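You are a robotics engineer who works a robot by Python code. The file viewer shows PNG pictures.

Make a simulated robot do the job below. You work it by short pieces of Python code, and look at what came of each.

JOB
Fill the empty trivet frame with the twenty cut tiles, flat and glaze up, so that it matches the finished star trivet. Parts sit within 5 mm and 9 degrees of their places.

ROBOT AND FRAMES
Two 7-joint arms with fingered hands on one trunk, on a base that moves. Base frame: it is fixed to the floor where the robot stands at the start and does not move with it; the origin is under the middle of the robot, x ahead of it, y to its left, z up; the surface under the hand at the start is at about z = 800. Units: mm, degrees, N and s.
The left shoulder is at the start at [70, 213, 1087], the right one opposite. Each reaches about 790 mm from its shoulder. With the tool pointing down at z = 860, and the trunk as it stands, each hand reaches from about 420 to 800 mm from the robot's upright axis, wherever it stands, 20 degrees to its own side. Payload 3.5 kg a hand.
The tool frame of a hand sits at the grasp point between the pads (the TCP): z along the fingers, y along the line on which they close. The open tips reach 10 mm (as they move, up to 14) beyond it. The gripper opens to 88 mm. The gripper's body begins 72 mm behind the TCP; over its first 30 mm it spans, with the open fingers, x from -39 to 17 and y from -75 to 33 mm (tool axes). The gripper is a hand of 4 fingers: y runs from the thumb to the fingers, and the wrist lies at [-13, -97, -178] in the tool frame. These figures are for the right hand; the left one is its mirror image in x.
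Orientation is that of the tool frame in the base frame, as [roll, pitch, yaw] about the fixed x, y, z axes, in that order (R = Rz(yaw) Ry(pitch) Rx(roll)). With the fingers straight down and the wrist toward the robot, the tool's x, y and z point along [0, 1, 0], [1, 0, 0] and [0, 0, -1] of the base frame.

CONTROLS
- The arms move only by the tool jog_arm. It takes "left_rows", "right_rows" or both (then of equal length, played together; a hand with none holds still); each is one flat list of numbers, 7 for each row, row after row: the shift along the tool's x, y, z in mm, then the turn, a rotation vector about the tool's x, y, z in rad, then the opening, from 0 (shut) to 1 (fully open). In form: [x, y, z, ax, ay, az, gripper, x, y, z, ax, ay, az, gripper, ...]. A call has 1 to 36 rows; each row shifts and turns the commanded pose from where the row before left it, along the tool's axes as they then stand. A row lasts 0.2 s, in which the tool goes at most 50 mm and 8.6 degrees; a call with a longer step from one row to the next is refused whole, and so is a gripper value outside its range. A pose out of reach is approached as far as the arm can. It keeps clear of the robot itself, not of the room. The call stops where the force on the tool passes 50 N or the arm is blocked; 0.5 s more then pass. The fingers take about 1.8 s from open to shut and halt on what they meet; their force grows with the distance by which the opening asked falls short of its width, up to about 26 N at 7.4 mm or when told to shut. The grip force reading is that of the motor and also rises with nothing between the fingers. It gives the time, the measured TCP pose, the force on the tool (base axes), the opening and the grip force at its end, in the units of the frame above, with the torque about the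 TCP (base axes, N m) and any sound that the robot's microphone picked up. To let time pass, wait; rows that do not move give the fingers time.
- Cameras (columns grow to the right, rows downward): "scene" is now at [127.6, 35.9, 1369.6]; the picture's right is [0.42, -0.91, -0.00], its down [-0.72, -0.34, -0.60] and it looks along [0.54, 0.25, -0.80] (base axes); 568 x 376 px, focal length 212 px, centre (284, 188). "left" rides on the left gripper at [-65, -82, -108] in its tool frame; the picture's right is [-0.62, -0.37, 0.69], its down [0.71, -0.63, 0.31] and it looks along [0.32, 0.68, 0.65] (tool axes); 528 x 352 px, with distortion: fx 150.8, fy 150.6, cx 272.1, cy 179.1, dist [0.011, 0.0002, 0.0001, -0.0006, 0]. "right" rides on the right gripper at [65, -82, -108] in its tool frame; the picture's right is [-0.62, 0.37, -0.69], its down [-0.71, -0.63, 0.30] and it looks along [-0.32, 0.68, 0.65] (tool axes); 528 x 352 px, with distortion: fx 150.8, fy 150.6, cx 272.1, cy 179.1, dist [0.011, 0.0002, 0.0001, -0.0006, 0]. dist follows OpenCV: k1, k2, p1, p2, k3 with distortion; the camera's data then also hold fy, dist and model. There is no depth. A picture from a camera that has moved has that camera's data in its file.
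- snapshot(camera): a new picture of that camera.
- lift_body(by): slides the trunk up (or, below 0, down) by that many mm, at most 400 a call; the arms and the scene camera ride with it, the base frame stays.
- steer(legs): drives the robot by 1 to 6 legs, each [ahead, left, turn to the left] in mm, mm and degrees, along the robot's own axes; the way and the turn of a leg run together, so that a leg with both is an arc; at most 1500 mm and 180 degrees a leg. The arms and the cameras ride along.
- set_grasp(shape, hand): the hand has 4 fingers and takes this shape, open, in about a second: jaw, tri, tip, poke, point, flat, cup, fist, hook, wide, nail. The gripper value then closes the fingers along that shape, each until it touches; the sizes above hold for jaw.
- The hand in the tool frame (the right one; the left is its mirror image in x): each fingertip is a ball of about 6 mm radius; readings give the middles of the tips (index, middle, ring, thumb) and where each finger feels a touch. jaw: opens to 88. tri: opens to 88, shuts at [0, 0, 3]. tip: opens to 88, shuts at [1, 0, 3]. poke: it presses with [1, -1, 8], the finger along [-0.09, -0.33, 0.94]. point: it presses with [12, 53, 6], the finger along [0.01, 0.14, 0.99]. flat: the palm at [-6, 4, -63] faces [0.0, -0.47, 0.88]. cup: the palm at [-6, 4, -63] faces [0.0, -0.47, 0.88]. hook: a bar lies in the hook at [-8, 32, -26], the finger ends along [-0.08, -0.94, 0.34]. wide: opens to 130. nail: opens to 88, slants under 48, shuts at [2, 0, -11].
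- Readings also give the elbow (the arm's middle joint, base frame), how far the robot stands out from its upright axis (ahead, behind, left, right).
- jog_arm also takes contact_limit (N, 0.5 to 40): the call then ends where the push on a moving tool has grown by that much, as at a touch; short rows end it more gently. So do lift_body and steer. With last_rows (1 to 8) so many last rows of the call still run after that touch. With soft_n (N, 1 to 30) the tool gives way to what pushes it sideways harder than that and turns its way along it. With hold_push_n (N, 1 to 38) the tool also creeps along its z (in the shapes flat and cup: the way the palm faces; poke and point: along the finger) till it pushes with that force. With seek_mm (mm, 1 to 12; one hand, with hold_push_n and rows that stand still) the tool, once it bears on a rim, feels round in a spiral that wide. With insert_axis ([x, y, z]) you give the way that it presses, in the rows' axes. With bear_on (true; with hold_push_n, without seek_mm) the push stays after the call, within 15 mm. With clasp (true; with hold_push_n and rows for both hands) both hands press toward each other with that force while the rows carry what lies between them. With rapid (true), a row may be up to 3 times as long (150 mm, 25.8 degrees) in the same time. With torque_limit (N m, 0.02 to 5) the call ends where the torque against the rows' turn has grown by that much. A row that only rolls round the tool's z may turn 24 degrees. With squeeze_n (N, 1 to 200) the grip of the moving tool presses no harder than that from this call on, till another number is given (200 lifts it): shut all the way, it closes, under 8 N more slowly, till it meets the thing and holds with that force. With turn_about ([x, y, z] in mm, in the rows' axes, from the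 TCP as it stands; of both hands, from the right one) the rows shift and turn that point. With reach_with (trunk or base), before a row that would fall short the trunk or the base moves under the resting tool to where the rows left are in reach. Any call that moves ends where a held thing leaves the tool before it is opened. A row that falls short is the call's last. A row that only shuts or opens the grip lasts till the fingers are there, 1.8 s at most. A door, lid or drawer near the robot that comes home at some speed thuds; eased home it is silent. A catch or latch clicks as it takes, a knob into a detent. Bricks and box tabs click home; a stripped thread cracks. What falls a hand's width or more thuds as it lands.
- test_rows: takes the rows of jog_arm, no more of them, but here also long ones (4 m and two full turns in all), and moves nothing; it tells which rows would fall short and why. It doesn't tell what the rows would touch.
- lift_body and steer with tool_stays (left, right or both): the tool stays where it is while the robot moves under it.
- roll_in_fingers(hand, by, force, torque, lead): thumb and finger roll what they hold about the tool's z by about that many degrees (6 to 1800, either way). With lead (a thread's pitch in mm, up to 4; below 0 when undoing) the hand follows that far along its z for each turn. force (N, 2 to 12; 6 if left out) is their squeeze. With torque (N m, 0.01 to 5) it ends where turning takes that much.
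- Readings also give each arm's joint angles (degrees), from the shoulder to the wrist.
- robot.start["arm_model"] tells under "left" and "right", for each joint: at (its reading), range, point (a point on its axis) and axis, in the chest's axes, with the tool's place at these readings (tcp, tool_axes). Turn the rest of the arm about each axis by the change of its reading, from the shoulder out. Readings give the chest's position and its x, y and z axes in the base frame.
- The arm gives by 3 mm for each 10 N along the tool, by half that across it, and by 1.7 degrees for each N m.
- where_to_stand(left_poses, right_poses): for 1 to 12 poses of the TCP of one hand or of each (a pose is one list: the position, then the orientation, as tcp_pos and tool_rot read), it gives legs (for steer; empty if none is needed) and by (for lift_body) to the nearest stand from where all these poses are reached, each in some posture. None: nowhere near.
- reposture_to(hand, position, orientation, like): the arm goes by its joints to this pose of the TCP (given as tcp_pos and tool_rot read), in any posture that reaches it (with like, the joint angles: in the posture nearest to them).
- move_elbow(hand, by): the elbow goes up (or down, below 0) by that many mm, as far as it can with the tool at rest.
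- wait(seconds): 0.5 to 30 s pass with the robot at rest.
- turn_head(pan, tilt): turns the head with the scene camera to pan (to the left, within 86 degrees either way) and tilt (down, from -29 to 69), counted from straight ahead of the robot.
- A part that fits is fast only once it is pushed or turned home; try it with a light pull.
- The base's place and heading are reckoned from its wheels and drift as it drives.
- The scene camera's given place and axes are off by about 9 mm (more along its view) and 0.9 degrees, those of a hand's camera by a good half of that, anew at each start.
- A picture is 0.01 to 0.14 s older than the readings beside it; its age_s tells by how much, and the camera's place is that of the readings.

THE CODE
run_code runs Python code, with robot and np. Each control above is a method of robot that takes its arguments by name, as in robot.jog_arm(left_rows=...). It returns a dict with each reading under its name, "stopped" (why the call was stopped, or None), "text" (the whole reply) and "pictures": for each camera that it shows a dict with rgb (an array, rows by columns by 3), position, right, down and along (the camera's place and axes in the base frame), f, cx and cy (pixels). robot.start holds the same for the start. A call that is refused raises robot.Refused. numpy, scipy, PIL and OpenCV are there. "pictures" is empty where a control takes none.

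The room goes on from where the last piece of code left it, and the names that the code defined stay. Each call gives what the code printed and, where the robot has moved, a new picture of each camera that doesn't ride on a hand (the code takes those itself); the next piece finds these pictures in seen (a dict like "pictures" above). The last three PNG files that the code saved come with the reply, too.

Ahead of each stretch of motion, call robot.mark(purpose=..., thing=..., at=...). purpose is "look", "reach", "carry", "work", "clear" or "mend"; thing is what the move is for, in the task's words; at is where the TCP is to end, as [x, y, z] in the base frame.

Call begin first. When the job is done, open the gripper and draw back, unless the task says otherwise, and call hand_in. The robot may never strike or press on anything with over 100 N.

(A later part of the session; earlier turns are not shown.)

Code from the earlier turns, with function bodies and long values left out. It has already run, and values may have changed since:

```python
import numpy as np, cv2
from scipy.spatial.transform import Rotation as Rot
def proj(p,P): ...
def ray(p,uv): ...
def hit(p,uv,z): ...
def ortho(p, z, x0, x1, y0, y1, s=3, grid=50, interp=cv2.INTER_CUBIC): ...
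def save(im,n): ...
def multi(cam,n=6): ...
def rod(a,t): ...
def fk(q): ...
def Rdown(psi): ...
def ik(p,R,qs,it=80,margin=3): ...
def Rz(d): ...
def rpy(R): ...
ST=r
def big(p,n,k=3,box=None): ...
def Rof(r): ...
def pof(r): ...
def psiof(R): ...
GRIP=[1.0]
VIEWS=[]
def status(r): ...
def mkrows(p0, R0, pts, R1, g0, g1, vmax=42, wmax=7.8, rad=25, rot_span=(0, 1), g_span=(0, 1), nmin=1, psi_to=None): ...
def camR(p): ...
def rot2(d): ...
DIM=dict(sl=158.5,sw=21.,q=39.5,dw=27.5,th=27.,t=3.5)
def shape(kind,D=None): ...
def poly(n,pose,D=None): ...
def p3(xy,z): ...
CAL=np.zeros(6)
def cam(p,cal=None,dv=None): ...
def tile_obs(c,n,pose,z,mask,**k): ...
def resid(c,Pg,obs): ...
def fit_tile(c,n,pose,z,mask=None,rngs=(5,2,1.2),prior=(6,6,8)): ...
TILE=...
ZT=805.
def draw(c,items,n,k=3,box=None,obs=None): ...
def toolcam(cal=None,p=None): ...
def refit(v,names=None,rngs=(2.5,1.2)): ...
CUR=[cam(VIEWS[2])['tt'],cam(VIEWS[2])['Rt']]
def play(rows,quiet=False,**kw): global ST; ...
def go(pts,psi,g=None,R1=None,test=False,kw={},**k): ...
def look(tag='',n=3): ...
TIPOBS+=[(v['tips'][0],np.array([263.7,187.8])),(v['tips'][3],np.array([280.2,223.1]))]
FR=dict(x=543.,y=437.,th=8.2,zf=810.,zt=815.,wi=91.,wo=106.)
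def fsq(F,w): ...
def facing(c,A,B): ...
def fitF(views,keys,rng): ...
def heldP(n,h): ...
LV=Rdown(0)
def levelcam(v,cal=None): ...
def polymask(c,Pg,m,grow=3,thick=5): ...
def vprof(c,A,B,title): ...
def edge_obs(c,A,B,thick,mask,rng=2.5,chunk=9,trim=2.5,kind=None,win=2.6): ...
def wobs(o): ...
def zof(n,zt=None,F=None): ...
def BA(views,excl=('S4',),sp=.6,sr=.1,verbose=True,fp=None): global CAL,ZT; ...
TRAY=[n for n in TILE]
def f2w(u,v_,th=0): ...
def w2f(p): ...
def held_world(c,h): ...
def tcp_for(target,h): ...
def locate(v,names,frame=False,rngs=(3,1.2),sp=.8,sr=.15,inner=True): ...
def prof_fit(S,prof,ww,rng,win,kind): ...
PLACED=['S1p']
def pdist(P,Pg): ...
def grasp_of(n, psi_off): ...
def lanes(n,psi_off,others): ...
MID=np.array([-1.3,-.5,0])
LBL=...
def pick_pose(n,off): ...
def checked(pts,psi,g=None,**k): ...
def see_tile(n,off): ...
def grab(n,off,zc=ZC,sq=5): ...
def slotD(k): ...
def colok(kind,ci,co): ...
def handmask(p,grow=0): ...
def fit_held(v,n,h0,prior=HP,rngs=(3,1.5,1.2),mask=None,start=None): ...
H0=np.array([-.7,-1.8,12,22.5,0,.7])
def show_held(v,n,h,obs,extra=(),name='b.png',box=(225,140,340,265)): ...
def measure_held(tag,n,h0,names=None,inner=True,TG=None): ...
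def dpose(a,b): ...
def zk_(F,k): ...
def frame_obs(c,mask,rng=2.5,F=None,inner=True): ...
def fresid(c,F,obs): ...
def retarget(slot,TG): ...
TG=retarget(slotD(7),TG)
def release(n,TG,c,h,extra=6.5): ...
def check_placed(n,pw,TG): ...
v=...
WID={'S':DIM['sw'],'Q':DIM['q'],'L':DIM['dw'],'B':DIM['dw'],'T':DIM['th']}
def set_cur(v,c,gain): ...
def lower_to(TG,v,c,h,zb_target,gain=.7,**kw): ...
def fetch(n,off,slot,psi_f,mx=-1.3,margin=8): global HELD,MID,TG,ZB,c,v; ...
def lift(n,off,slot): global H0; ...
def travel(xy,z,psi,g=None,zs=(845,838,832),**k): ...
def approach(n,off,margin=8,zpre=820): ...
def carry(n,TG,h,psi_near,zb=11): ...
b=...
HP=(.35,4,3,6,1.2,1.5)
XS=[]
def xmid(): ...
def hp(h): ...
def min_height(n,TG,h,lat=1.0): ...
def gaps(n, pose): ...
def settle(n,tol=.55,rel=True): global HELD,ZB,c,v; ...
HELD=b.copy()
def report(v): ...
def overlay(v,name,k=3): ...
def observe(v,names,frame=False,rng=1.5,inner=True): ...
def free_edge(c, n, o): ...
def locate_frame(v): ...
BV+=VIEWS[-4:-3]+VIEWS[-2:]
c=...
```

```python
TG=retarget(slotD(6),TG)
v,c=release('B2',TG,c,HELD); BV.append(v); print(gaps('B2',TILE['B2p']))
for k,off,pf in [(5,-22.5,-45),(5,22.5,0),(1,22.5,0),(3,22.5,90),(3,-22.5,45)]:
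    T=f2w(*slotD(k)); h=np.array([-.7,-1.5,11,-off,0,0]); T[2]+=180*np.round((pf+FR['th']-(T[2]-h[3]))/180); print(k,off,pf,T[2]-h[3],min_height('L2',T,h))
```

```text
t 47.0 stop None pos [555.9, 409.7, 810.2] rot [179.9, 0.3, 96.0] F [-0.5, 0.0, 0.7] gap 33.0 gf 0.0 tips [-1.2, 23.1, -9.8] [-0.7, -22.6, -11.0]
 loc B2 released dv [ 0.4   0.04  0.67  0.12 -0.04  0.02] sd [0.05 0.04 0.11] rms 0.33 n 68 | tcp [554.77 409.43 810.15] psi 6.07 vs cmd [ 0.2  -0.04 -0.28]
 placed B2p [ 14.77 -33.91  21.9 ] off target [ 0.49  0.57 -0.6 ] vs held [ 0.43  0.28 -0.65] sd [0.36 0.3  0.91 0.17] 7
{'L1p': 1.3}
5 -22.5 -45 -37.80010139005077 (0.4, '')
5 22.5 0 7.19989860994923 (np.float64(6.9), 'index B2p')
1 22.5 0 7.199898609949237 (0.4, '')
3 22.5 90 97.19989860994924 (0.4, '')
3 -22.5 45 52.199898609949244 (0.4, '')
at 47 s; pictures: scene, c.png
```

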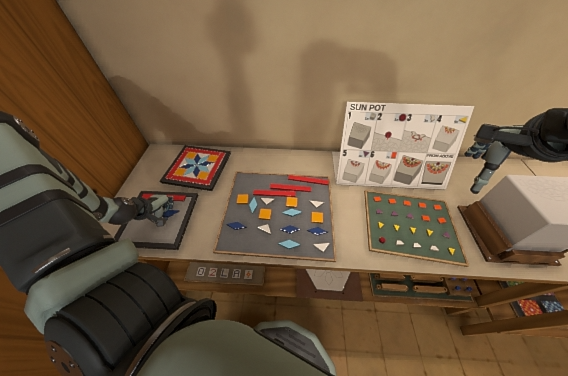

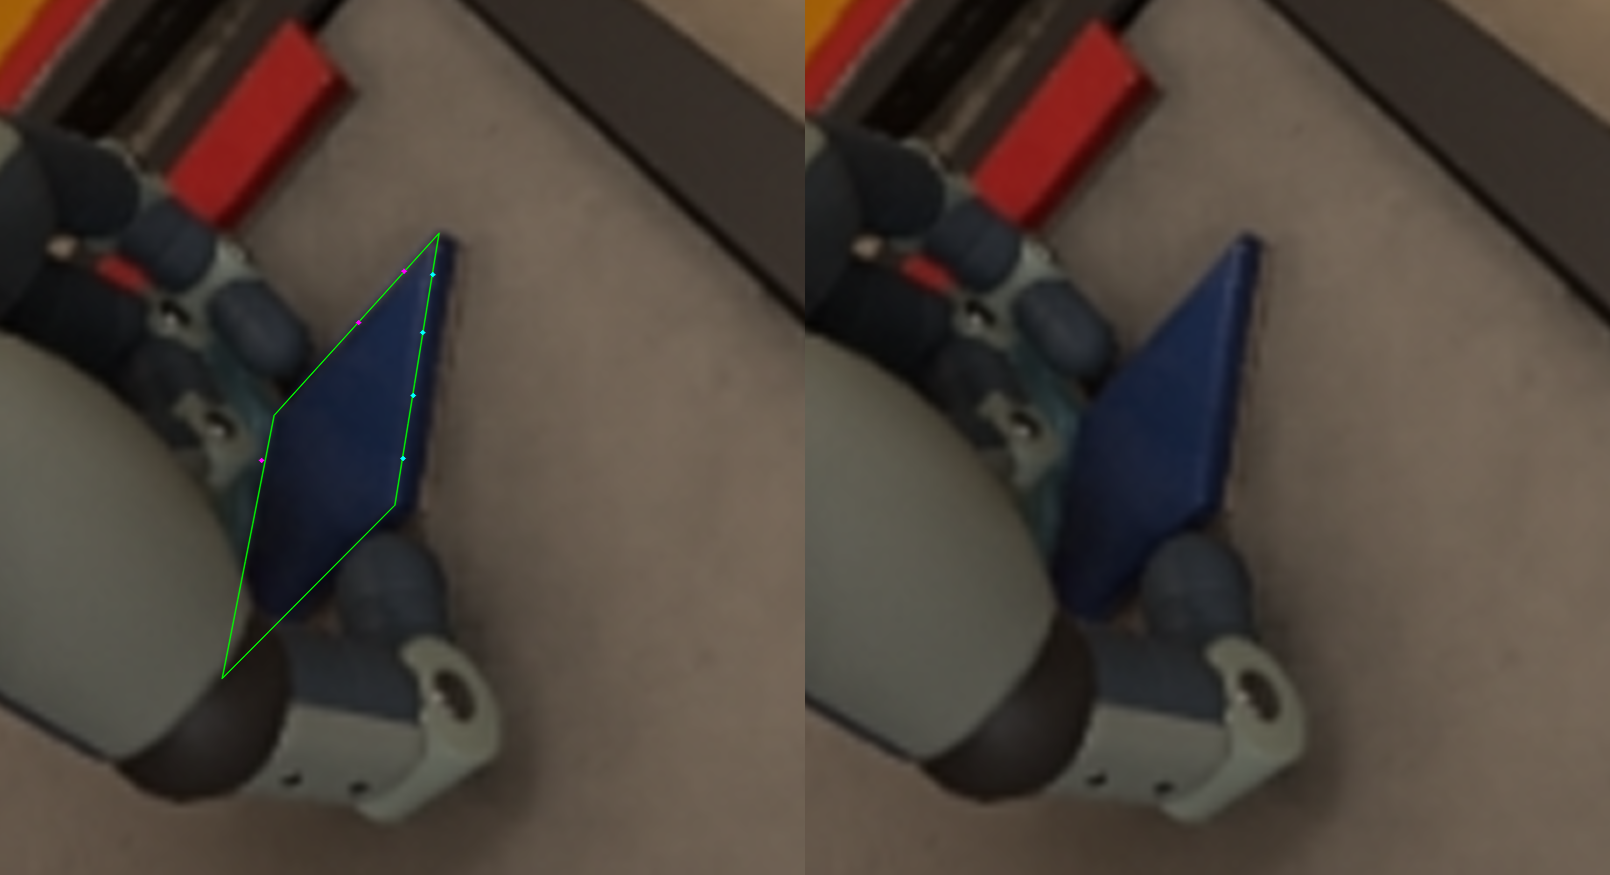

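```python
def xmid():
    t=ST.get('left_touch')
    if t and t[0] is not None and t[3] is not None and abs(t[0][1]+t[3][1])<6: XS.append((t[0][1]+t[3][1])/2)
    return (sum(XS[-4:])-.7*2)/(len(XS[-4:])+2)+.25
def grab(n,off,zc=805.,sq=5,press=False):
    xy,psi,w=pick_pose(n,off); g=GRIP[0]
    rows=mkrows(CUR[0],CUR[1],[[xy[0],xy[1],zc+9],[xy[0],xy[1],zc]],Rdown(psi),g,g,vmax=7,rad=4,rot_span=(0,.5))
    if press:
        r=play(rows,quiet=True)
        r=play([[0,0,0,0,0,0,g]]*2+[[0,0,0,0,0,0,0]]*2,hold_push_n=3,squeeze_n=sq); CUR[0]=np.r_[xy,r['left_tcp_pos'][2]-1.]
    else:
        r=play(np.r_[rows,[[0,0,0,0,0,0,g]],[[0,0,0,0,0,0,0]]*2],squeeze_n=sq)
    print('  touch',r.get('left_touch'))
    if r['stopped'] or r['left_finger_gap']<w-8: raise RuntimeError('grasp?')
    return r
def lift(n,off,slot):
    global H0
    robot.mark(purpose='carry',thing=LBL[n[0]],at=[float(slot[0]),float(slot[1]),813.])
    r=play([[0,0,-8,0,0,0,0]]*2); print('  touch',r.get('left_touch'))
    if r['stopped'] or r['left_finger_gap']<WID[n[0]]-9: raise RuntimeError('lost?')
    if n in TRAY: TRAY.remove(n)
    XS.clear(); mid,psi,w=grasp_of(n,off); e=rot2(-psi)@(TILE[n][:2]-mid)
    H0=np.array([-.7+e[0],MID[0]-1+e[1],11.,-off,0,.7])
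    v=look(n+' lifted'); h,obs,sd=fit_held(v,n,hp(H0),rngs=(4,2,1.5)); v['h']=h; v['hobs']=obs
    print(' held',h.round(2),'sd',None if sd is None else sd.round(2),len(obs))
    v['mask']=polymask(levelcam(v),heldP(n,h),handmask(v),grow=2,thick=7)
    c=locate(v,[t for t in TRAY if t!='S4']); set_cur(v,c,.8)
    show_held(v,n,h,obs,name='a.png',box=(225,140,340,265) if n[0]!='S' else (215,110,360,280))
    if len(obs)<5 or h[2]<7.8: raise RuntimeError('held fit')
    return v,c,h
def fetch(n,off,slot,psi_f,mx=-1.3,margin=8,press=False,zc=805.):
    global MID,TG,HELD,v,c,ZB
    MID=np.array([mx,-.5,0])
    v,c=approach(n,off,margin); BV.append(v); set_cur(v,c,.8)
    grab(n,off,zc=zc,press=press)
    v,c,HELD=lift(n,off,f2w(*slot))
    bring(n,slot,psi_f)
def bring(n,slot,psi_f):
    global TG,HELD,v,c,ZB
    T=f2w(*slot); per=360 if n[0]=='T' else (90 if n[0]=='Q' else 180); T[2]+=per*np.round((psi_f+FR['th']-(T[2]-HELD[3]))/per)
    ZB=min_height(n,T,HELD); print(' release height',ZB,'psi',T[2]-HELD[3]); ZB=ZB[0]
    TG=carry(n,T,HELD,psi_f+FR['th'],zb=max(ZB+4,10.5))
    v,c,HELD=measure_held(n+' pre',n,HELD,TG=TG)
fetch('L2',-22.5,slotD(5),-45,mx=.3)
settle('L2')
```

```text
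t 50.7 stop None pos [521.5, -17.6, 816.1] rot [-179.7, -0.3, 75.3] F [0.2, 0.6, -0.1] gap 34.9 gf 0.1 tips [-1.3, 24.3, -9.8] [-1.6, -24.7, -11.3]
  rows 13 ztr 845 bow 0 q [118.0, -10.7, 19.4, 134.9, 33.9, 49.0, 34.8] elbow [483.1, 4.0, 1276.3]
 loc L2 above dv [-0.07 -1.43 -0.07 -0.1  -0.06  0.03] sd [0.25 0.2  0.23] rms 0.64 n 65 | tcp [519.63 -19.32 816.88] psi -14.71 vs cmd [ 0.05 -0.35 -3.12]
 tile L2 [519.19 -18.55   7.14] moved [ 0.01  0.   -0.48] sd [0.13 0.24 0.41 0.05] 10
t 52.9 stop None pos [522.4, -16.5, 805.1] rot [180.0, 0.0, 74.4] F [-0.2, 0.4, 0.3] gap 22.5 gf 5.4 tips [-2.0, 17.2, -10.4] [-1.7, -19.0, -11.5]
  touch [[-1.0, 12.4, -10.7], None, None, [-1.9, -14.1, -10.5]]
t 53.7 stop None pos [522.5, -16.9, 821.1] rot [180.0, 0.0, 74.4] F [-0.3, 0.4, 0.0] gap 22.4 gf 5.3 tips [-2.0, 17.2, -10.4] [-1.7, -19.0, -11.5]
  touch [[-1.4, 12.9, -10.6], None, None, [-1.0, -14.6, -9.5]]
 held [-0.49 -0.76 11.1  24.12 -0.14  0.9 ] sd [0.35 0.47 0.47 1.33 1.1  0.97 0.09] 14
 loc L2 lifted dv [-0.22 -0.43 -0.06 -0.08 -0.08  0.01] sd [0.25 0.25 0.26] rms 0.65 n 54 | tcp [521.37 -18.78 822.06] psi -15.51 vs cmd [1.79 0.19 1.06]
 release height (0.4, '') psi -39.41728278410898
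t 57.6 stop None pos [525.0, 408.0, 820.5] rot [-179.9, -0.1, 50.8] F [0.1, -0.1, -0.4] gap 22.4 gf 4.7 tips [-2.1, 16.7, -11.0] [-2.6, -18.9, -12.2]
  rows 13 ztr 845 bow 0 q [150.1, 63.6, -63.0, 93.9, -44.9, -20.8, -86.5] elbow [379.2, 383.2, 1252.9]
 loc L2 pre dv [ 0.34  0.3   0.6  -0.04  0.13 -0.09] sd [0.08 0.16 0.15] rms 0.46 n 59 | tcp [524.57 406.36 820.3 ] psi -39.19 vs cmd [-2.18  1.14  1.34]
 held [-0.44 -0.79 11.32 23.79  0.4  -0.16] sd [0.35 0.5  0.51 1.41 1.14 1.05 0.13] 14 in frame [-16.13 -33.13 -22.6 ] bottom over floor 12.05 ('off target', array([-1.85,  1.35, -0.1 ]))
 release height 0.4 
t 58.7 stop None pos [528.8, 404.3, 808.9] rot [-179.9, 0.0, 50.8] F [-0.5, -0.3, 0.6] gap 22.4 gf 5.3 tips [-2.1, 16.7, -11.0] [-2.6, -18.9, -12.2]
 loc L2 low dv [-1.69  0.15 -0.33 -0.04  0.21 -0.08] sd [0.09 0.15 0.15] rms 0.56 n 57 | tcp [526.62 404.22 809.86] psi -39.24 vs cmd [ 0.05 -1.04  0.71]
 held [-0.4  -0.94 11.4  23.68  0.33  0.37] sd [0.35 0.47 0.49 1.4  1.13 1.05 0.14] 14 in frame [-14.5  -35.63 -22.75] bottom over floor 1.69 ('off target', array([-0.22, -1.14, -0.25]))
  gaps {'L1p': 4.5, 'B2p': 2.5}
t 59.1 stop None pos [527.8, 406.6, 810.0] rot [-179.9, -0.1, 50.8] F [-0.6, -0.3, -0.2] gap 22.4 gf 5.2 tips [-2.1, 16.7, -11.0] [-2.6, -18.9, -12.2]
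 loc L2 low dv [-1.   -0.18 -0.27 -0.06  0.19 -0.09] sd [0.09 0.15 0.15] rms 0.55 n 57 | tcp [526.94 404.81 809.65] psi -39.21 vs cmd [ 0.25 -0.57  0.88]
 held [-0.36 -0.85 11.33 23.62  0.27  0.33] sd [0.35 0.48 0.49 1.38 1.12 1.05 0.17] 14 in frame [-14.02 -35.07 -22.79] bottom over floor 1.41 ('off target', array([ 0.26, -0.58, -0.29]))
  gaps {'L1p': 3.8, 'B2p': 2.0}
t 59.6 stop None pos [527.4, 406.3, 808.9] rot [-179.9, 0.0, 51.3] F [-0.2, 0.4, 0.1] gap 22.4 gf 4.7 tips [-2.1, 16.7, -11.0] [-2.6, -18.9, -12.2]
 loc L2 low dv [-0.67 -0.51 -0.03 -0.01  0.06 -0.39] sd [0.09 0.15 0.15] rms 0.51 n 56 | tcp [527.35 405.32 808.76] psi -39.07 vs cmd [ 0.74 -0.04 -0.08]
 held [-0.27 -0.88 11.46 23.66  0.58 -0.77] sd [0.35 0.49 0.52 1.45 1.2  1.23 0.13] 14 in frame [-13.37 -34.71 -22.61] bottom over floor 0.65 ('off target', array([ 0.92, -0.23, -0.11]))
  gaps {'L1p': 3.1, 'B2p': 1.3}
at 60 s; pictures: scene, a.png, b.png
```

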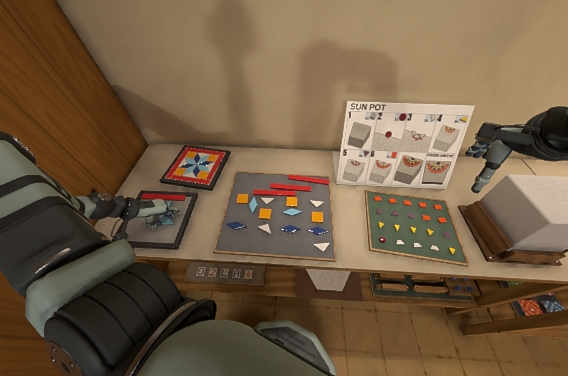

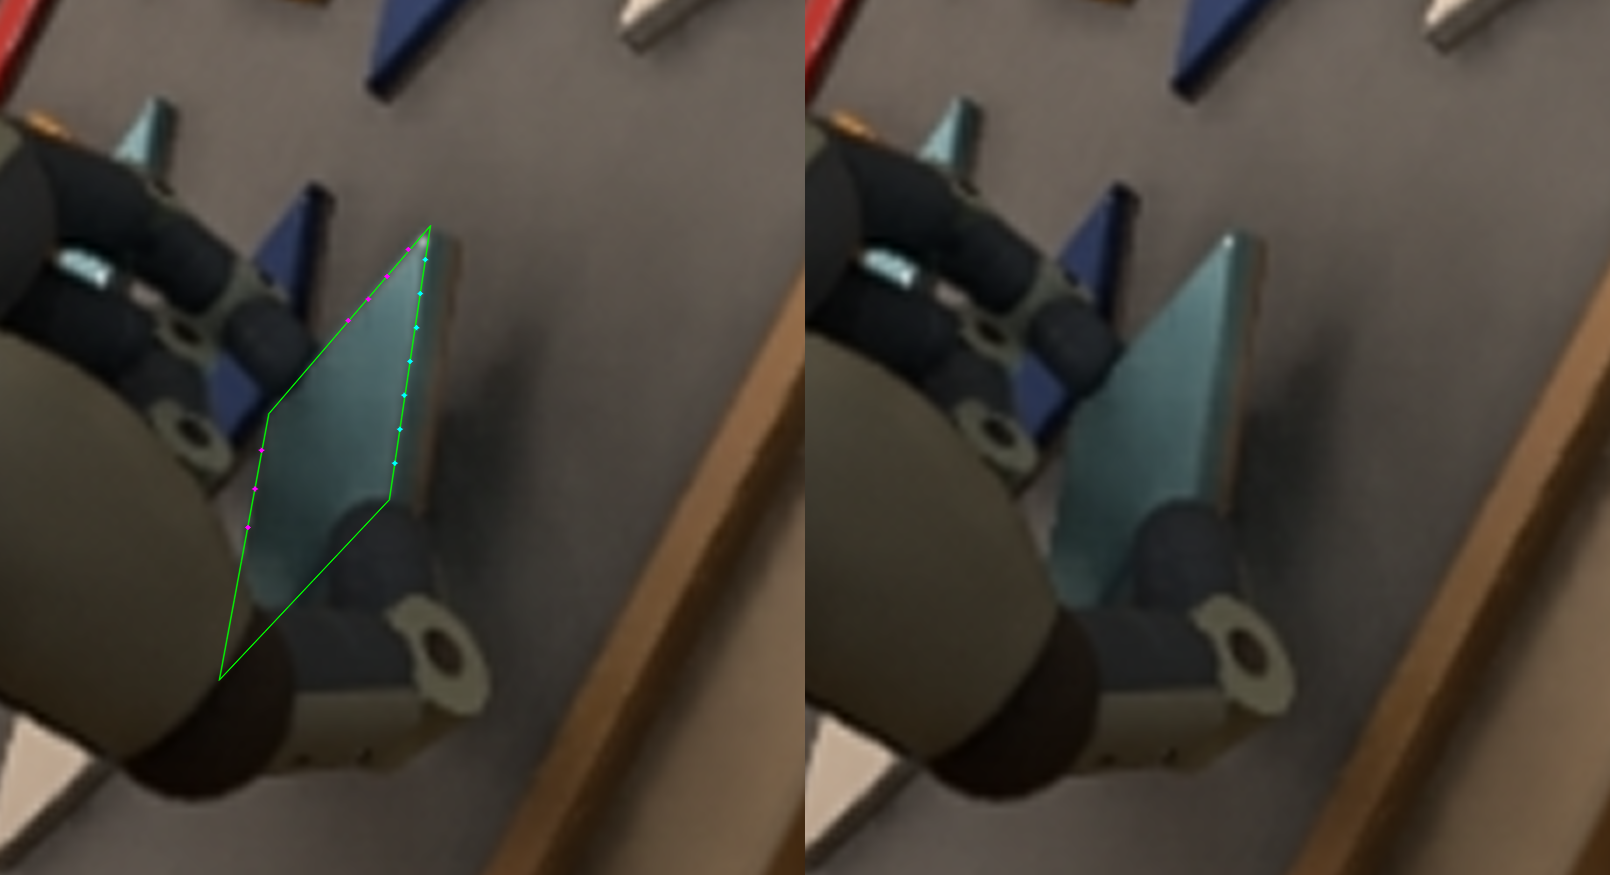

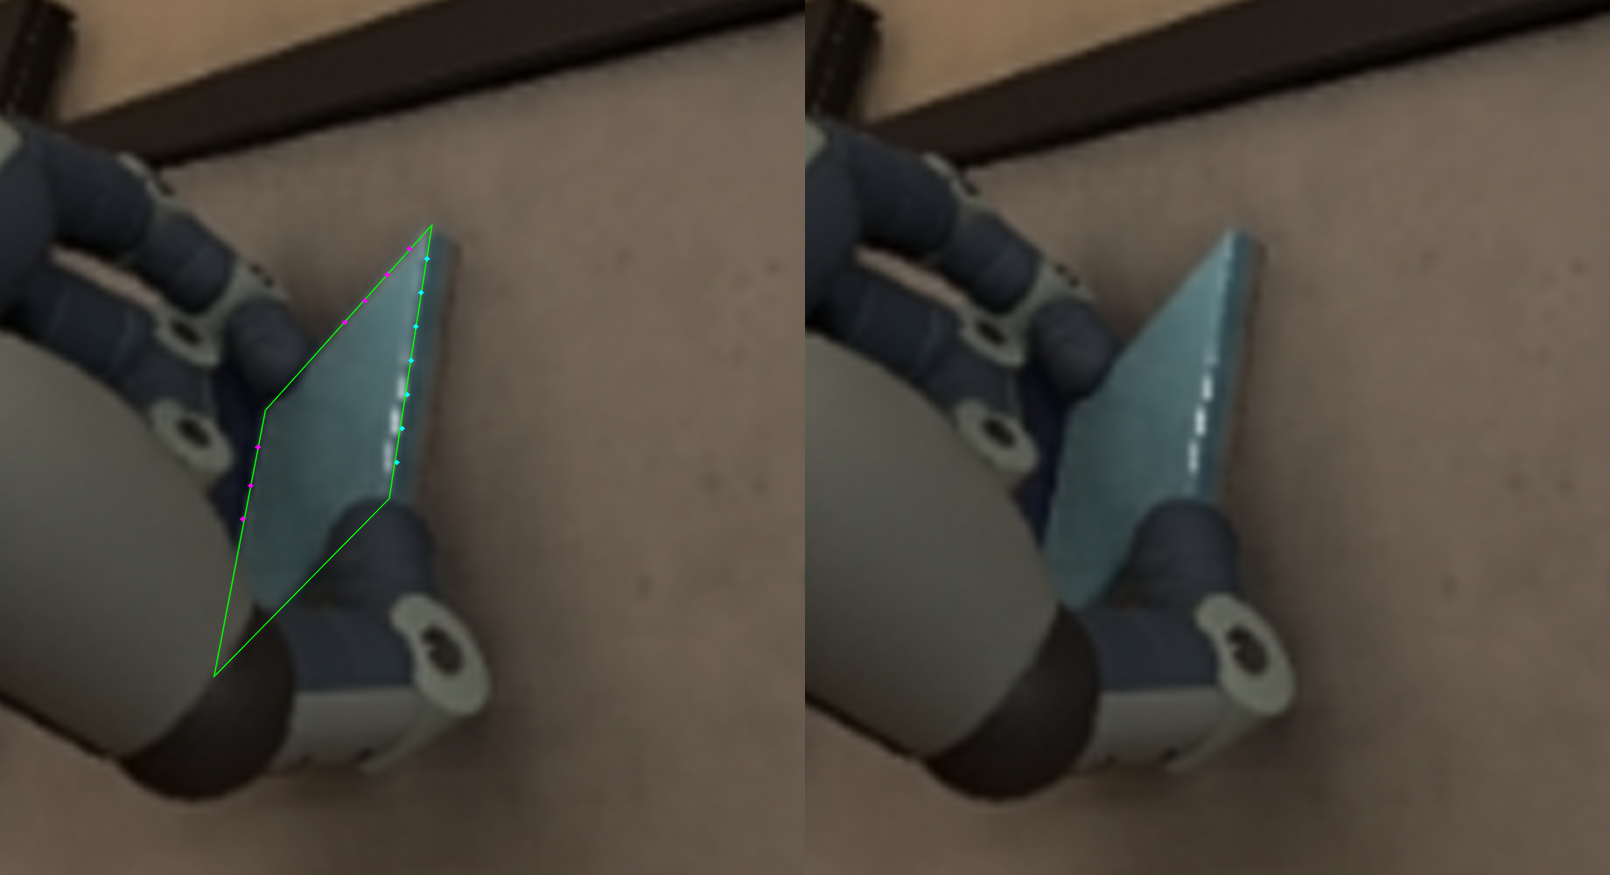

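```python
def lower_to(TG,v,c,h,zb_target,gain=.7,still=1,**kw):
    set_cur(v,c,gain)
    pw,zb,Rw=held_world(c,h); dpsi=(TG[2]-pw[2]+45)%90-45
    off=pw[:2]-c['tt'][:2]; xy=TG[:2]-rot2(dpsi)@off; z=c['tt'][2]+FR['zf']+zb_target-zb
    pts=[[xy[0],xy[1],z]]
    if CUR[0][2]-z>5: pts=[[xy[0],xy[1],CUR[0][2]-2.5]]+pts
    rows=mkrows(CUR[0],CUR[1],pts,Rdown(psiof(c['Rt'])+dpsi),GRIP[0],GRIP[0],vmax=4,rad=1.5,rot_span=(0,.5))
    return play(np.r_[rows,np.tile([0,0,0,0,0,0,GRIP[0]],(still,1))],**kw)
r=lower_to(TG,v,c,HELD,.9,gain=.6)
v,c,HELD=measure_held('L2 low','L2',HELD,TG=TG); pw=held_world(c,HELD)[0]; print(gaps('L2',pw))
if np.hypot(*dpose(pw,TG)[:2])<.7:
    v,c=release('L2',TG,c,HELD); BV.append(v); print(gaps('L2',TILE['L2p'])); overlay(v,'a.png')
```

```text
t 60.0 stop None pos [527.3, 406.4, 808.1] rot [-179.9, 0.0, 51.3] F [0.0, -0.2, 0.7] gap 22.4 gf 5.1 tips [-2.1, 16.7, -11.0] [-2.6, -18.9, -12.2]
 loc L2 low dv [-1.24 -0.02 -0.03 -0.02  0.09 -0.12] sd [0.09 0.15 0.15] rms 0.5 n 55 | tcp [526.3  405.51 808.8 ] psi -38.73 vs cmd [-0.11  0.07 -0.21]
 held [-0.34 -0.88 11.51 23.45  0.59 -0.66] sd [0.35 0.45 0.5  1.43 1.19 1.22 0.22] 14 in frame [-14.44 -34.34 -22.48] bottom over floor 0.74 ('off target', array([-0.16,  0.14,  0.02]))
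{'L1p': 3.9, 'B2p': 2.4}
t 61.5 stop None pos [527.2, 406.4, 808.0] rot [-179.9, 0.0, 51.3] F [-0.4, -0.6, -0.4] gap 33.0 gf 0.2 tips [-1.4, 22.4, -10.3] [-0.3, -24.0, -12.0]
 loc L2 released dv [-1.36  0.04  0.06 -0.03  0.09 -0.13] sd [0.09 0.15 0.15] rms 0.49 n 55 | tcp [526.19 405.56 808.68] psi -38.74 vs cmd [-0.11  0.06 -0.11]
 placed L2p [-13.79 -34.54 -23.03] off target [ 0.49 -0.05 -0.53] vs held [ 0.64 -0.19 -0.56] sd [0.22 0.3  0.53 0.15] 8
{'L1p': 3.2, 'B2p': 1.8}
at 62 s; pictures: scene, b.png, c.png, a.png
```

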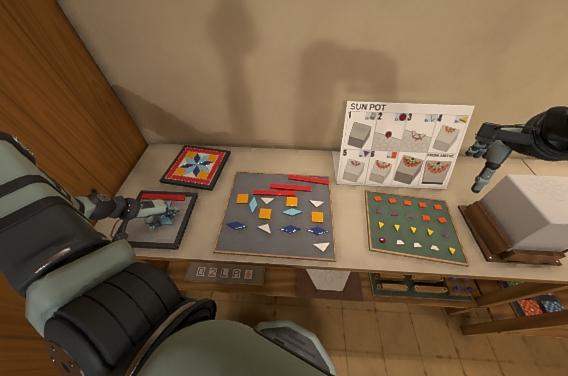

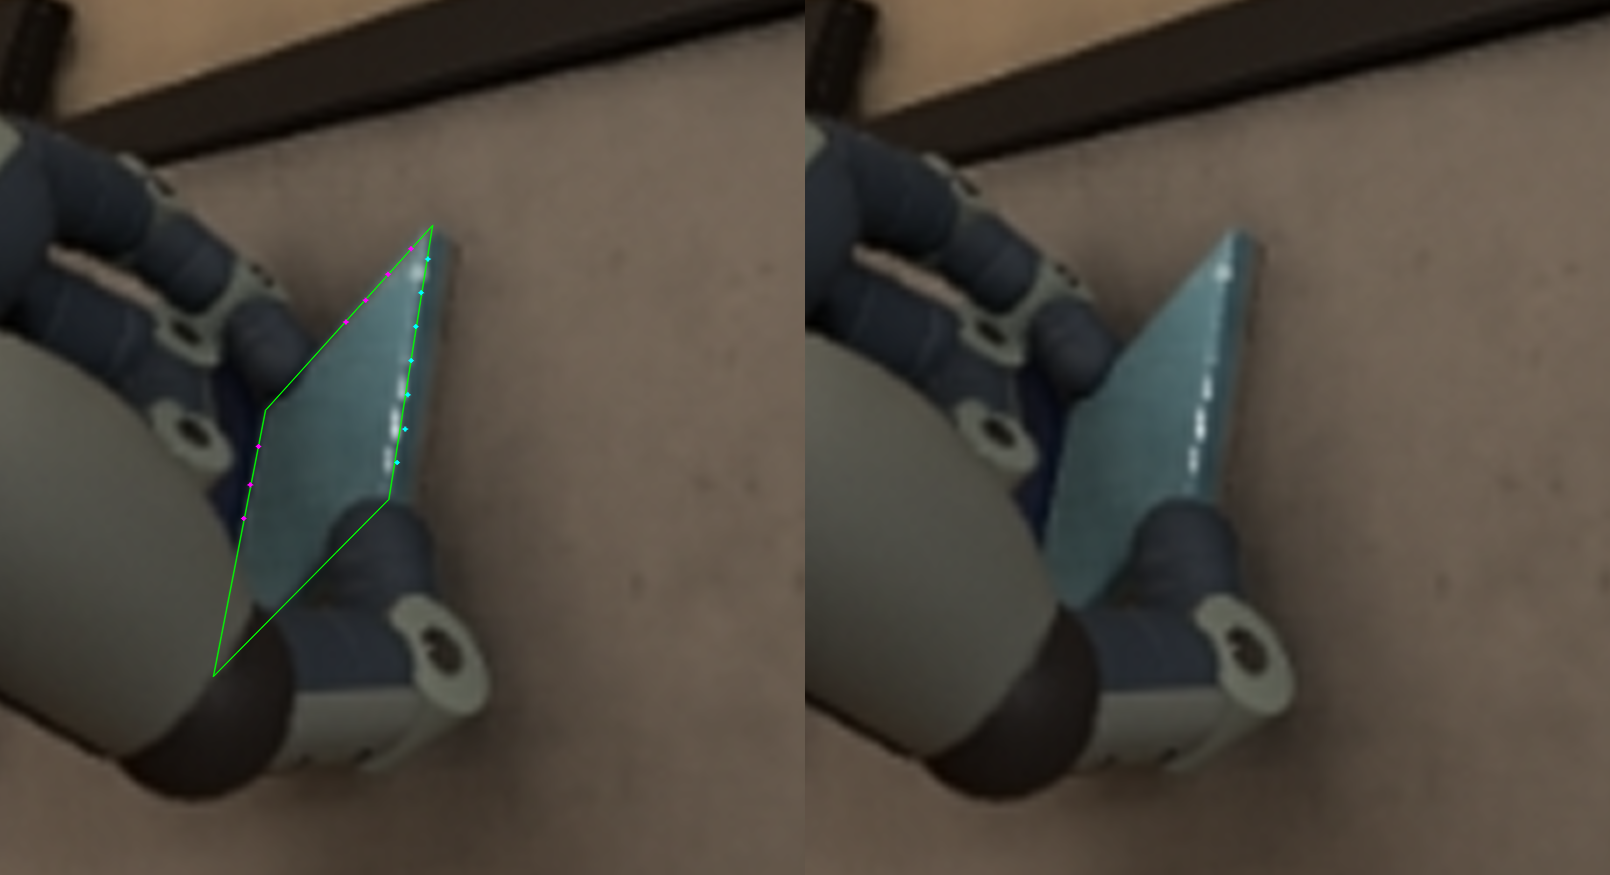

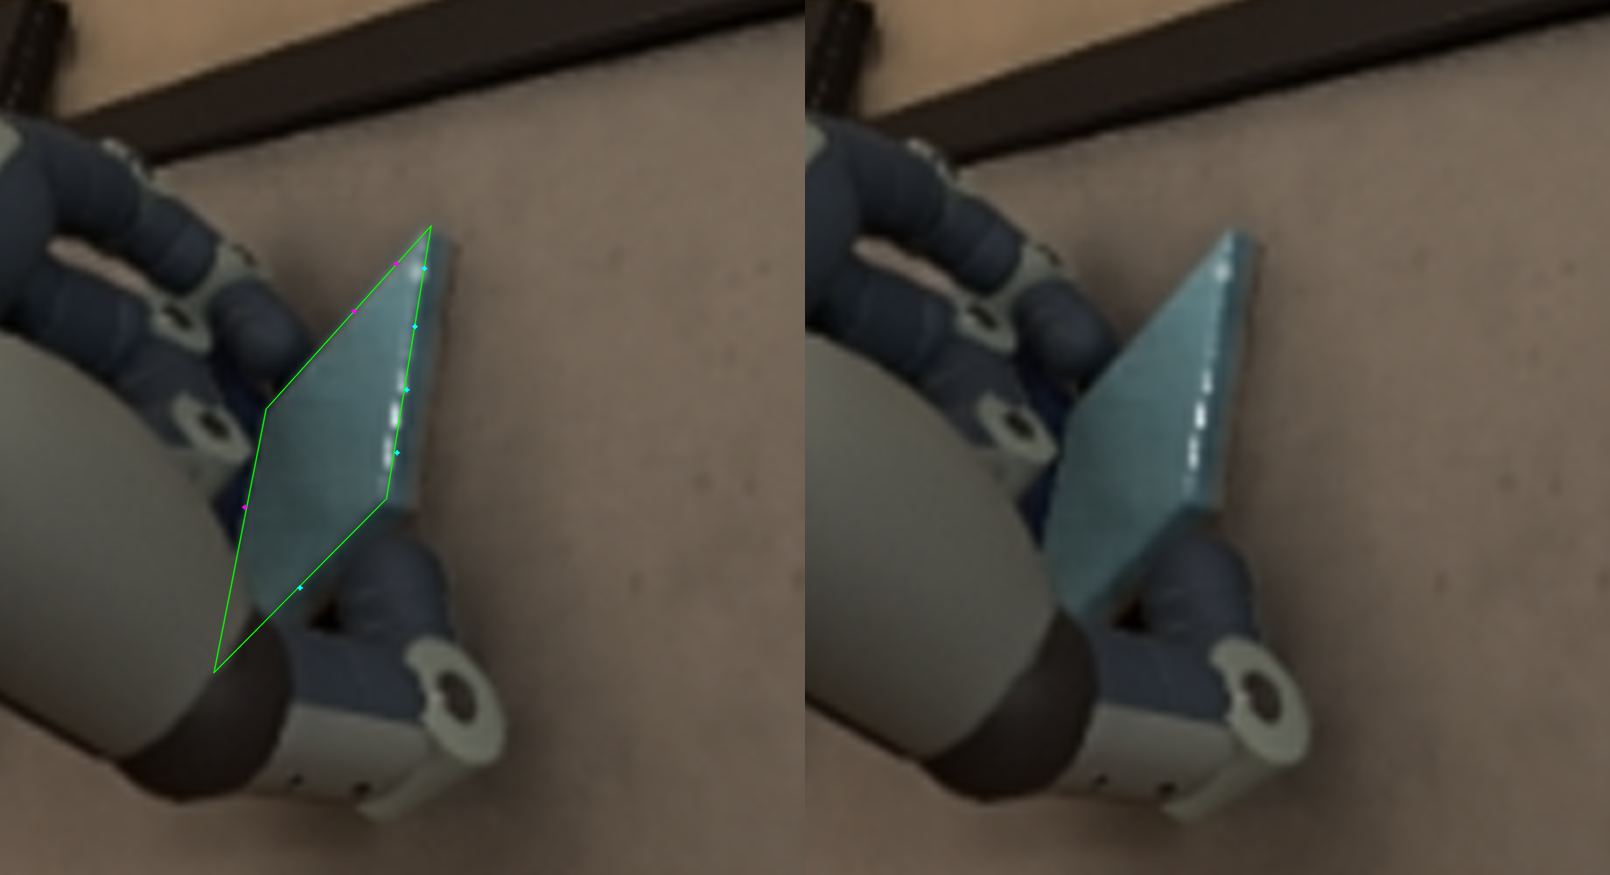

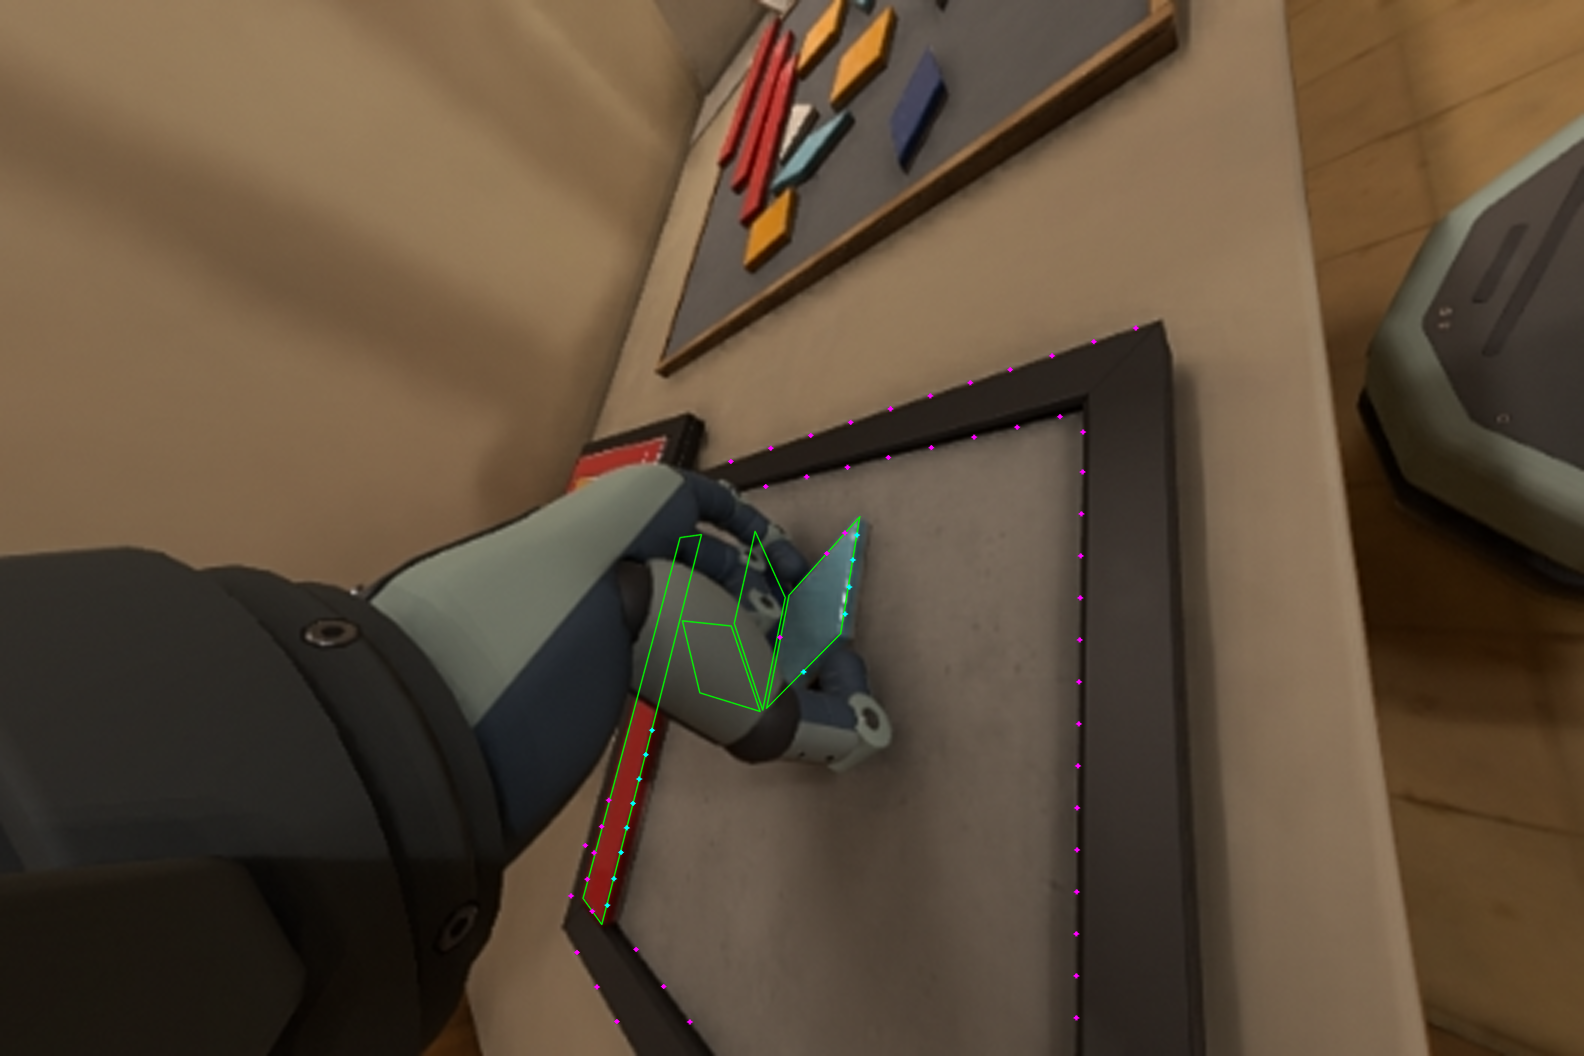

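```python
FR['tp']=7.0; FK=['x','y','th','zf','zt','wi','wo','tp']
def zof(n,zt=None,F=None): return (FR['zf']+FR['tp']) if n.endswith('p') else ZT
def BA(views,excl=('S4',),sp=.7,sr=.12,verbose=False):
    global CAL,ZT
    names=sorted({n for v in views for n in v['fits'] if n not in excl}); nv=len(views); o0=15; o1=o0+6*nv
    x0=np.r_[CAL,ZT,[FR[k] for k in FK],np.concatenate([v.get('dv',np.zeros(6)) for v in views]),np.concatenate([TILE[n] for n in names])]
    blocks=[]
    blocks.append((lambda x:np.r_[x[:3]/4,x[3:6]/.7,(x[6]-816)/1.,(x[7:10]-x0[7:10])/10,(x[10]-x0[10])/5,(x[11]-x[10]-5)/1.,(x[12]-91)/1,(x[13]-107)/2,(x[14]-7)/1,np.concatenate([(proj(toolcam(x[:6]),P)-uv)/.8 for P,uv in TIPOBS])],list(range(15))))
    for i,v in enumerate(views):
        iv=list(range(o0+6*i,o0+6*i+6)); sg=np.array([6,6,sp*2,.2,.2,1] if v.get('free') else [sp]*3+[sr]*3)
        blocks.append((lambda x,iv=iv,sg=sg:x[iv]/sg,iv))
        for n,(pose,obs) in v['fits'].items():
            if n in names and obs:
                j=o1+3*names.index(n); w=np.array([wobs(o) for o in obs])*.6; zi=[10,14] if n.endswith('p') else [6]
                blocks.append((lambda x,v=v,iv=iv,n=n,j=j,obs=obs,w=w,zi=zi:resid(cam(v,x[:6],x[iv]),p3(poly(n,x[j:j+3]),x[zi].sum()),obs)*w,list(range(6))+zi+iv+[j,j+1,j+2]))
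        if v.get('fobs'):
            blocks.append((lambda x,v=v,iv=iv:fresid(cam(v,x[:6],x[iv]),dict(zip(FK,x[7:15])),v['fobs'])/.25,list(range(6))+list(range(7,14))+iv))
    blocks.append((lambda x:(x[o1:]-x0[o1:])/3,list(range(o1,len(x0)))))
    x=x0.copy()
    for it in range(6):
        Hs=np.zeros((len(x),len(x))); g=np.zeros(len(x)); rs=[]
        for f,ix in blocks:
            r=f(x); J=np.zeros((len(r),len(ix)))
            for k,j in enumerate(ix):
                xx=x.copy(); xx[j]+=1e-3; J[:,k]=(f(xx)-r)/1e-3
            w=1/np.sqrt(1+(r/1.5)**2); Hs[np.ix_(ix,ix)]+=J.T@(J*w[:,None]); g[ix]+=J.T@(r*w); rs.append(r)
        dx=-np.linalg.solve(Hs,g); x+=dx
        if abs(dx).max()<.03: break
    sd=np.sqrt(np.diag(np.linalg.inv(Hs)))
    print('BA it',it,'rms',np.std(np.concatenate(rs)).round(2),'cal',x[:6].round(2),'z',x[6].round(2),'FR',x[7:15].round(2),sd[7:15].round(2))
    CAL=x[:6].copy(); ZT=x[6]; FR.update(zip(FK,x[7:15]))
    for i,v in enumerate(views):
        v['dv']=x[o0+6*i:o0+6*i+6].copy()
        if verbose: print(' ',v['tag'],v['dv'].round(2))
    for k,n in enumerate(names): TILE[n]=x[o1+3*k:o1+3*k+3].copy()
    print([(n,w2f(TILE[n]).round(2).tolist()) for n in PLACED])
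BV+=[w for w in VIEWS if w['tag']=='L2 pre']
BA(BV,verbose=True)
c=cam(v); CUR[:]=[c['tt'],c['Rt']]
```

```text
BA it 2 rms 0.48 cal [-0.97 -3.51 -6.82 -0.06  0.44 -0.4 ] z 815.77 FR [535.68 441.07   7.18 812.21 816.94  91.05 107.07   7.64] [0.36 0.36 0.12 0.62 0.62 0.15 0.17 0.16]
  first [-1.12 -2.06  0.04 -0.01 -0.09 -0.16]
  start [-0.28 -0.05  0.37 -0.06  0.   -0.01]
  down1 [ 0.05 -0.22 -0.61  0.02 -0.04 -0.05]
  down2 [ 0.29 -0.41  0.3  -0.01  0.    0.  ]
  S1 above [ 0.2  -0.42 -0.11 -0.01  0.08  0.02]
  S1 touch2 [ 0.21  1.45 -0.16 -0.09 -0.04  0.09]
  S1 over frame [-0.74  1.08 -0.82  0.04 -0.01 -0.07]
  L1 above [-0.87  0.27 -0.14  0.01  0.01 -0.09]
  S1 released [ 0.03 -0.04 -0.98 -0.02 -0.04 -0.05]
  L1 pre [-0.49  0.45  0.15 -0.03 -0.02  0.06]
  L1 released [ 0.43 -0.57 -0.34 -0.   -0.03 -0.06]
  B2 above [0.44 0.48 0.33 0.04 0.09 0.03]
  B2 pre [ 0.56 -1.98  0.1   0.02  0.02  0.02]
  B2 low [-0.1   0.2   0.34 -0.   -0.02  0.02]
  B2 low [0.42 0.05 0.66 0.33 0.05 0.31]
  B2 released [ 0.41  0.05  0.59  0.08 -0.03  0.04]
  L2 above [-0.03 -1.21 -0.1  -0.08 -0.05  0.04]
  L2 released [-1.36  0.08 -0.15  0.02  0.03 -0.1 ]
  L2 pre [ 0.31  0.36  0.42 -0.    0.07 -0.07]
[('S1p', [80.15, 9.96, -0.01]), ('L1p', [35.1, -14.58, 67.96]), ('B2p', [14.46, -34.19, 21.79]), ('L2p', [-14.36, -34.52, -23.17])]
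at 62 s; pictures: none, as the robot has not moved
```

```python
TT=7.64
def held_world(c,h):
    Rl=c['Rt']@LV.T; p=c['tt']+Rl@h[:3]; R=Rl@Rz(h[3])@Rot.from_euler('xy',h[4:6],degrees=True).as_matrix()
    pb=p-R[:,2]*TT*.6
    return np.array([pb[0],pb[1],np.degrees(np.arctan2(R[1,0],R[0,0]))]),p[2]-TT,R
def carry(n,TG,h,psi_near,zb=11):
    TG=TG.copy(); per=360 if n[0]=='T' else (90 if n[0]=='Q' else 180)
    TG[2]+=per*np.round((psi_near-(TG[2]-h[3]))/per)
    xy,psi=tcp_for(TG,h); z=FR['zf']+zb-(h[2]-TT)
    travel(xy,z,psi,vmax=42,rot_span=(.04,.92))
    return TG
def min_height(n,TG,h,lat=.8):
    xy,psi=tcp_for(TG,h); tips=np.array(ST['left_fingertips']); zb=h[2]-TT; need=max(.3,zb-4.3+.3); who=''
    w=WID[n[0]]; x0=h[0]-(DIM['th']/6*np.cos(np.radians(h[3])) if n[0]=='T' else 0)
    for nm,t,kn,r1 in (('index',[-2,x0+w/2+4.2],np.array([13,10.]),7),('thumb',[-2,x0-w/2-4.8],np.array([-18.5,6.5]),8.5)):
        z0=(10.3 if nm=='index' else 10.8)-zb
        for op in (0,2.5,5):
            for s in np.linspace(0,1,6):
                P=xy+rot2(psi)@[t[1]+np.sign(kn[0])*op+s*kn[0],t[0]+op*.15]; z=z0+s*kn[1]; r=6+s*(r1-6)
                obst=[(max(0,pdist(P,poly(o,TILE[o]))-lat),TT+.2,o) for o in PLACED if o!=n+'p']
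                obst.append((max(0,-pdist(P,fsq(FR,FR['wi']+.5))-lat),4.9,'rim'))
                for d,ht,o in obst:
                    if d<r:
                        q=ht+np.sqrt(r*r-d*d)-z+.3
                        if q>need: need=q; who=nm+' '+o
    return round(float(need),1),who
def settle(n,tol=.6,rel=True,kmax=3):
    global v,c,HELD,ZB
    ZB,who=min_height(n,TG,HELD); print(' release height',ZB,who)
    for k in range(kmax):
        r=lower_to(TG,v,c,HELD,ZB+(.7 if k==0 else .4),gain=.75 if k==0 else .6)
        v,c,HELD=measure_held(n+' low',n,HELD,TG=TG); pw,zb,_=held_world(c,HELD); e=dpose(pw,TG); gp=gaps(n,pw); print('  gaps',gp)
        if ST['left_ft_force'][2]>4: print('pressing'); return False
        ok=np.hypot(*e[:2])<tol+.08*k and abs(e[2])<(1.1 if n[0]!='S' else .45) and zb-FR['zf']<ZB+2.2 and min(list(gp.values())+[9])>.5
        if ok: break
    if ok and rel: v,c=release(n,TG,c,HELD); BV.append(v); print('  gaps',gaps(n,TILE[n+'p']))
    return ok
T=f2w(*slotD(0)); h=np.array([-.5,-3.3,11,-22.5,0,0]); T[2]+=180*np.round((-45+FR['th']-(T[2]-h[3]))/180); print(T[2]-h[3],min_height('B1',T,h))
fetch('B1',22.5,slotD(0),-45,mx=-2.2)
```

```text
-37.81522367452936 (0.3, '')
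t 64.5 stop None pos [552.7, 168.3, 821.4] rot [-180.0, 0.3, 113.4] F [0.9, 0.2, 0.2] gap 33.8 gf 0.1 tips [-0.9, 22.6, -10.2] [-0.3, -24.0, -12.0]
  rows 12 ztr 845 bow 0 q [118.7, 10.3, -1.2, 136.5, 31.2, 48.2, 46.1] elbow [515.1, 120.8, 1282.6]
 loc B1 above dv [-1.31 -0.25 -0.45 -0.29 -0.   -0.19] sd [0.12 0.08 0.19] rms 0.94 n 152 | tcp [552.04 168.57 821.67] psi 23.22 vs cmd [0.21 0.11 1.67]
 tile B1 [552.05 166.4    1.76] moved [-0.2   0.16  0.59] sd [0.1  0.21 0.29 0.13] 11
t 66.9 stop None pos [551.3, 168.5, 805.6] rot [-180.0, -0.3, 114.4] F [-0.2, 0.6, -0.1] gap 22.5 gf 5.2 tips [-1.7, 16.9, -9.6] [-1.3, -19.1, -11.0]
  touch [[-2.4, 12.8, -10.1], None, None, [-1.7, -14.4, -10.6]]
t 67.8 stop None pos [552.6, 167.6, 820.6] rot [-180.0, -0.3, 114.4] F [-0.4, 0.2, 0.6] gap 22.0 gf 4.5 tips [-1.7, 16.9, -9.6] [-1.3, -19.1, -11.0]
  touch [[-2.3, 12.7, -9.0], None, None, [-2.4, -13.9, -10.1]]
 held [ -0.27  -3.17   9.97 -23.55  -0.26   0.6 ] sd [0.34 0.27 0.48 0.5  0.81 1.26 0.14] 14
 loc B1 lifted dv [-1.31  0.27  0.28 -0.3   0.01 -0.05] sd [0.14 0.08 0.21] rms 1.0 n 135 | tcp [551.77 167.93 820.43] psi 24.29 vs cmd [ 0.17 -0.68 -0.57]
 release height (0.3, '') psi -36.76663936139427
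t 70.7 stop None pos [570.6, 463.3, 820.4] rot [-179.9, -0.4, 53.5] F [-1.4, -0.8, -0.5] gap 21.7 gf 5.5 tips [-1.7, 16.9, -9.6] [-1.3, -19.1, -11.0]
  rows 11 ztr 845 bow 0 q [138.3, 69.5, -51.6, 72.0, -48.8, -28.3, -72.6] elbow [384.0, 393.7, 1214.6]
 loc B1 pre dv [-1.57 -1.04  0.34  0.05  0.09 -0.17] sd [0.03 0.1  0.07] rms 0.76 n 112 | tcp [568.61 462.67 821.6 ] psi -36.5 vs cmd [-1.67  0.78  1.22]
 held [ -0.2   -3.25  10.16 -24.4   -0.19   0.48] sd [0.34 0.31 0.58 0.69 0.95 1.35 0.34] 12 in frame [ 32.93  15.07 -68.09] bottom over floor 11.89 ('off target', array([-1.55,  0.79, -0.59]))
at 71 s; pictures: scene, a.png, b.png
```

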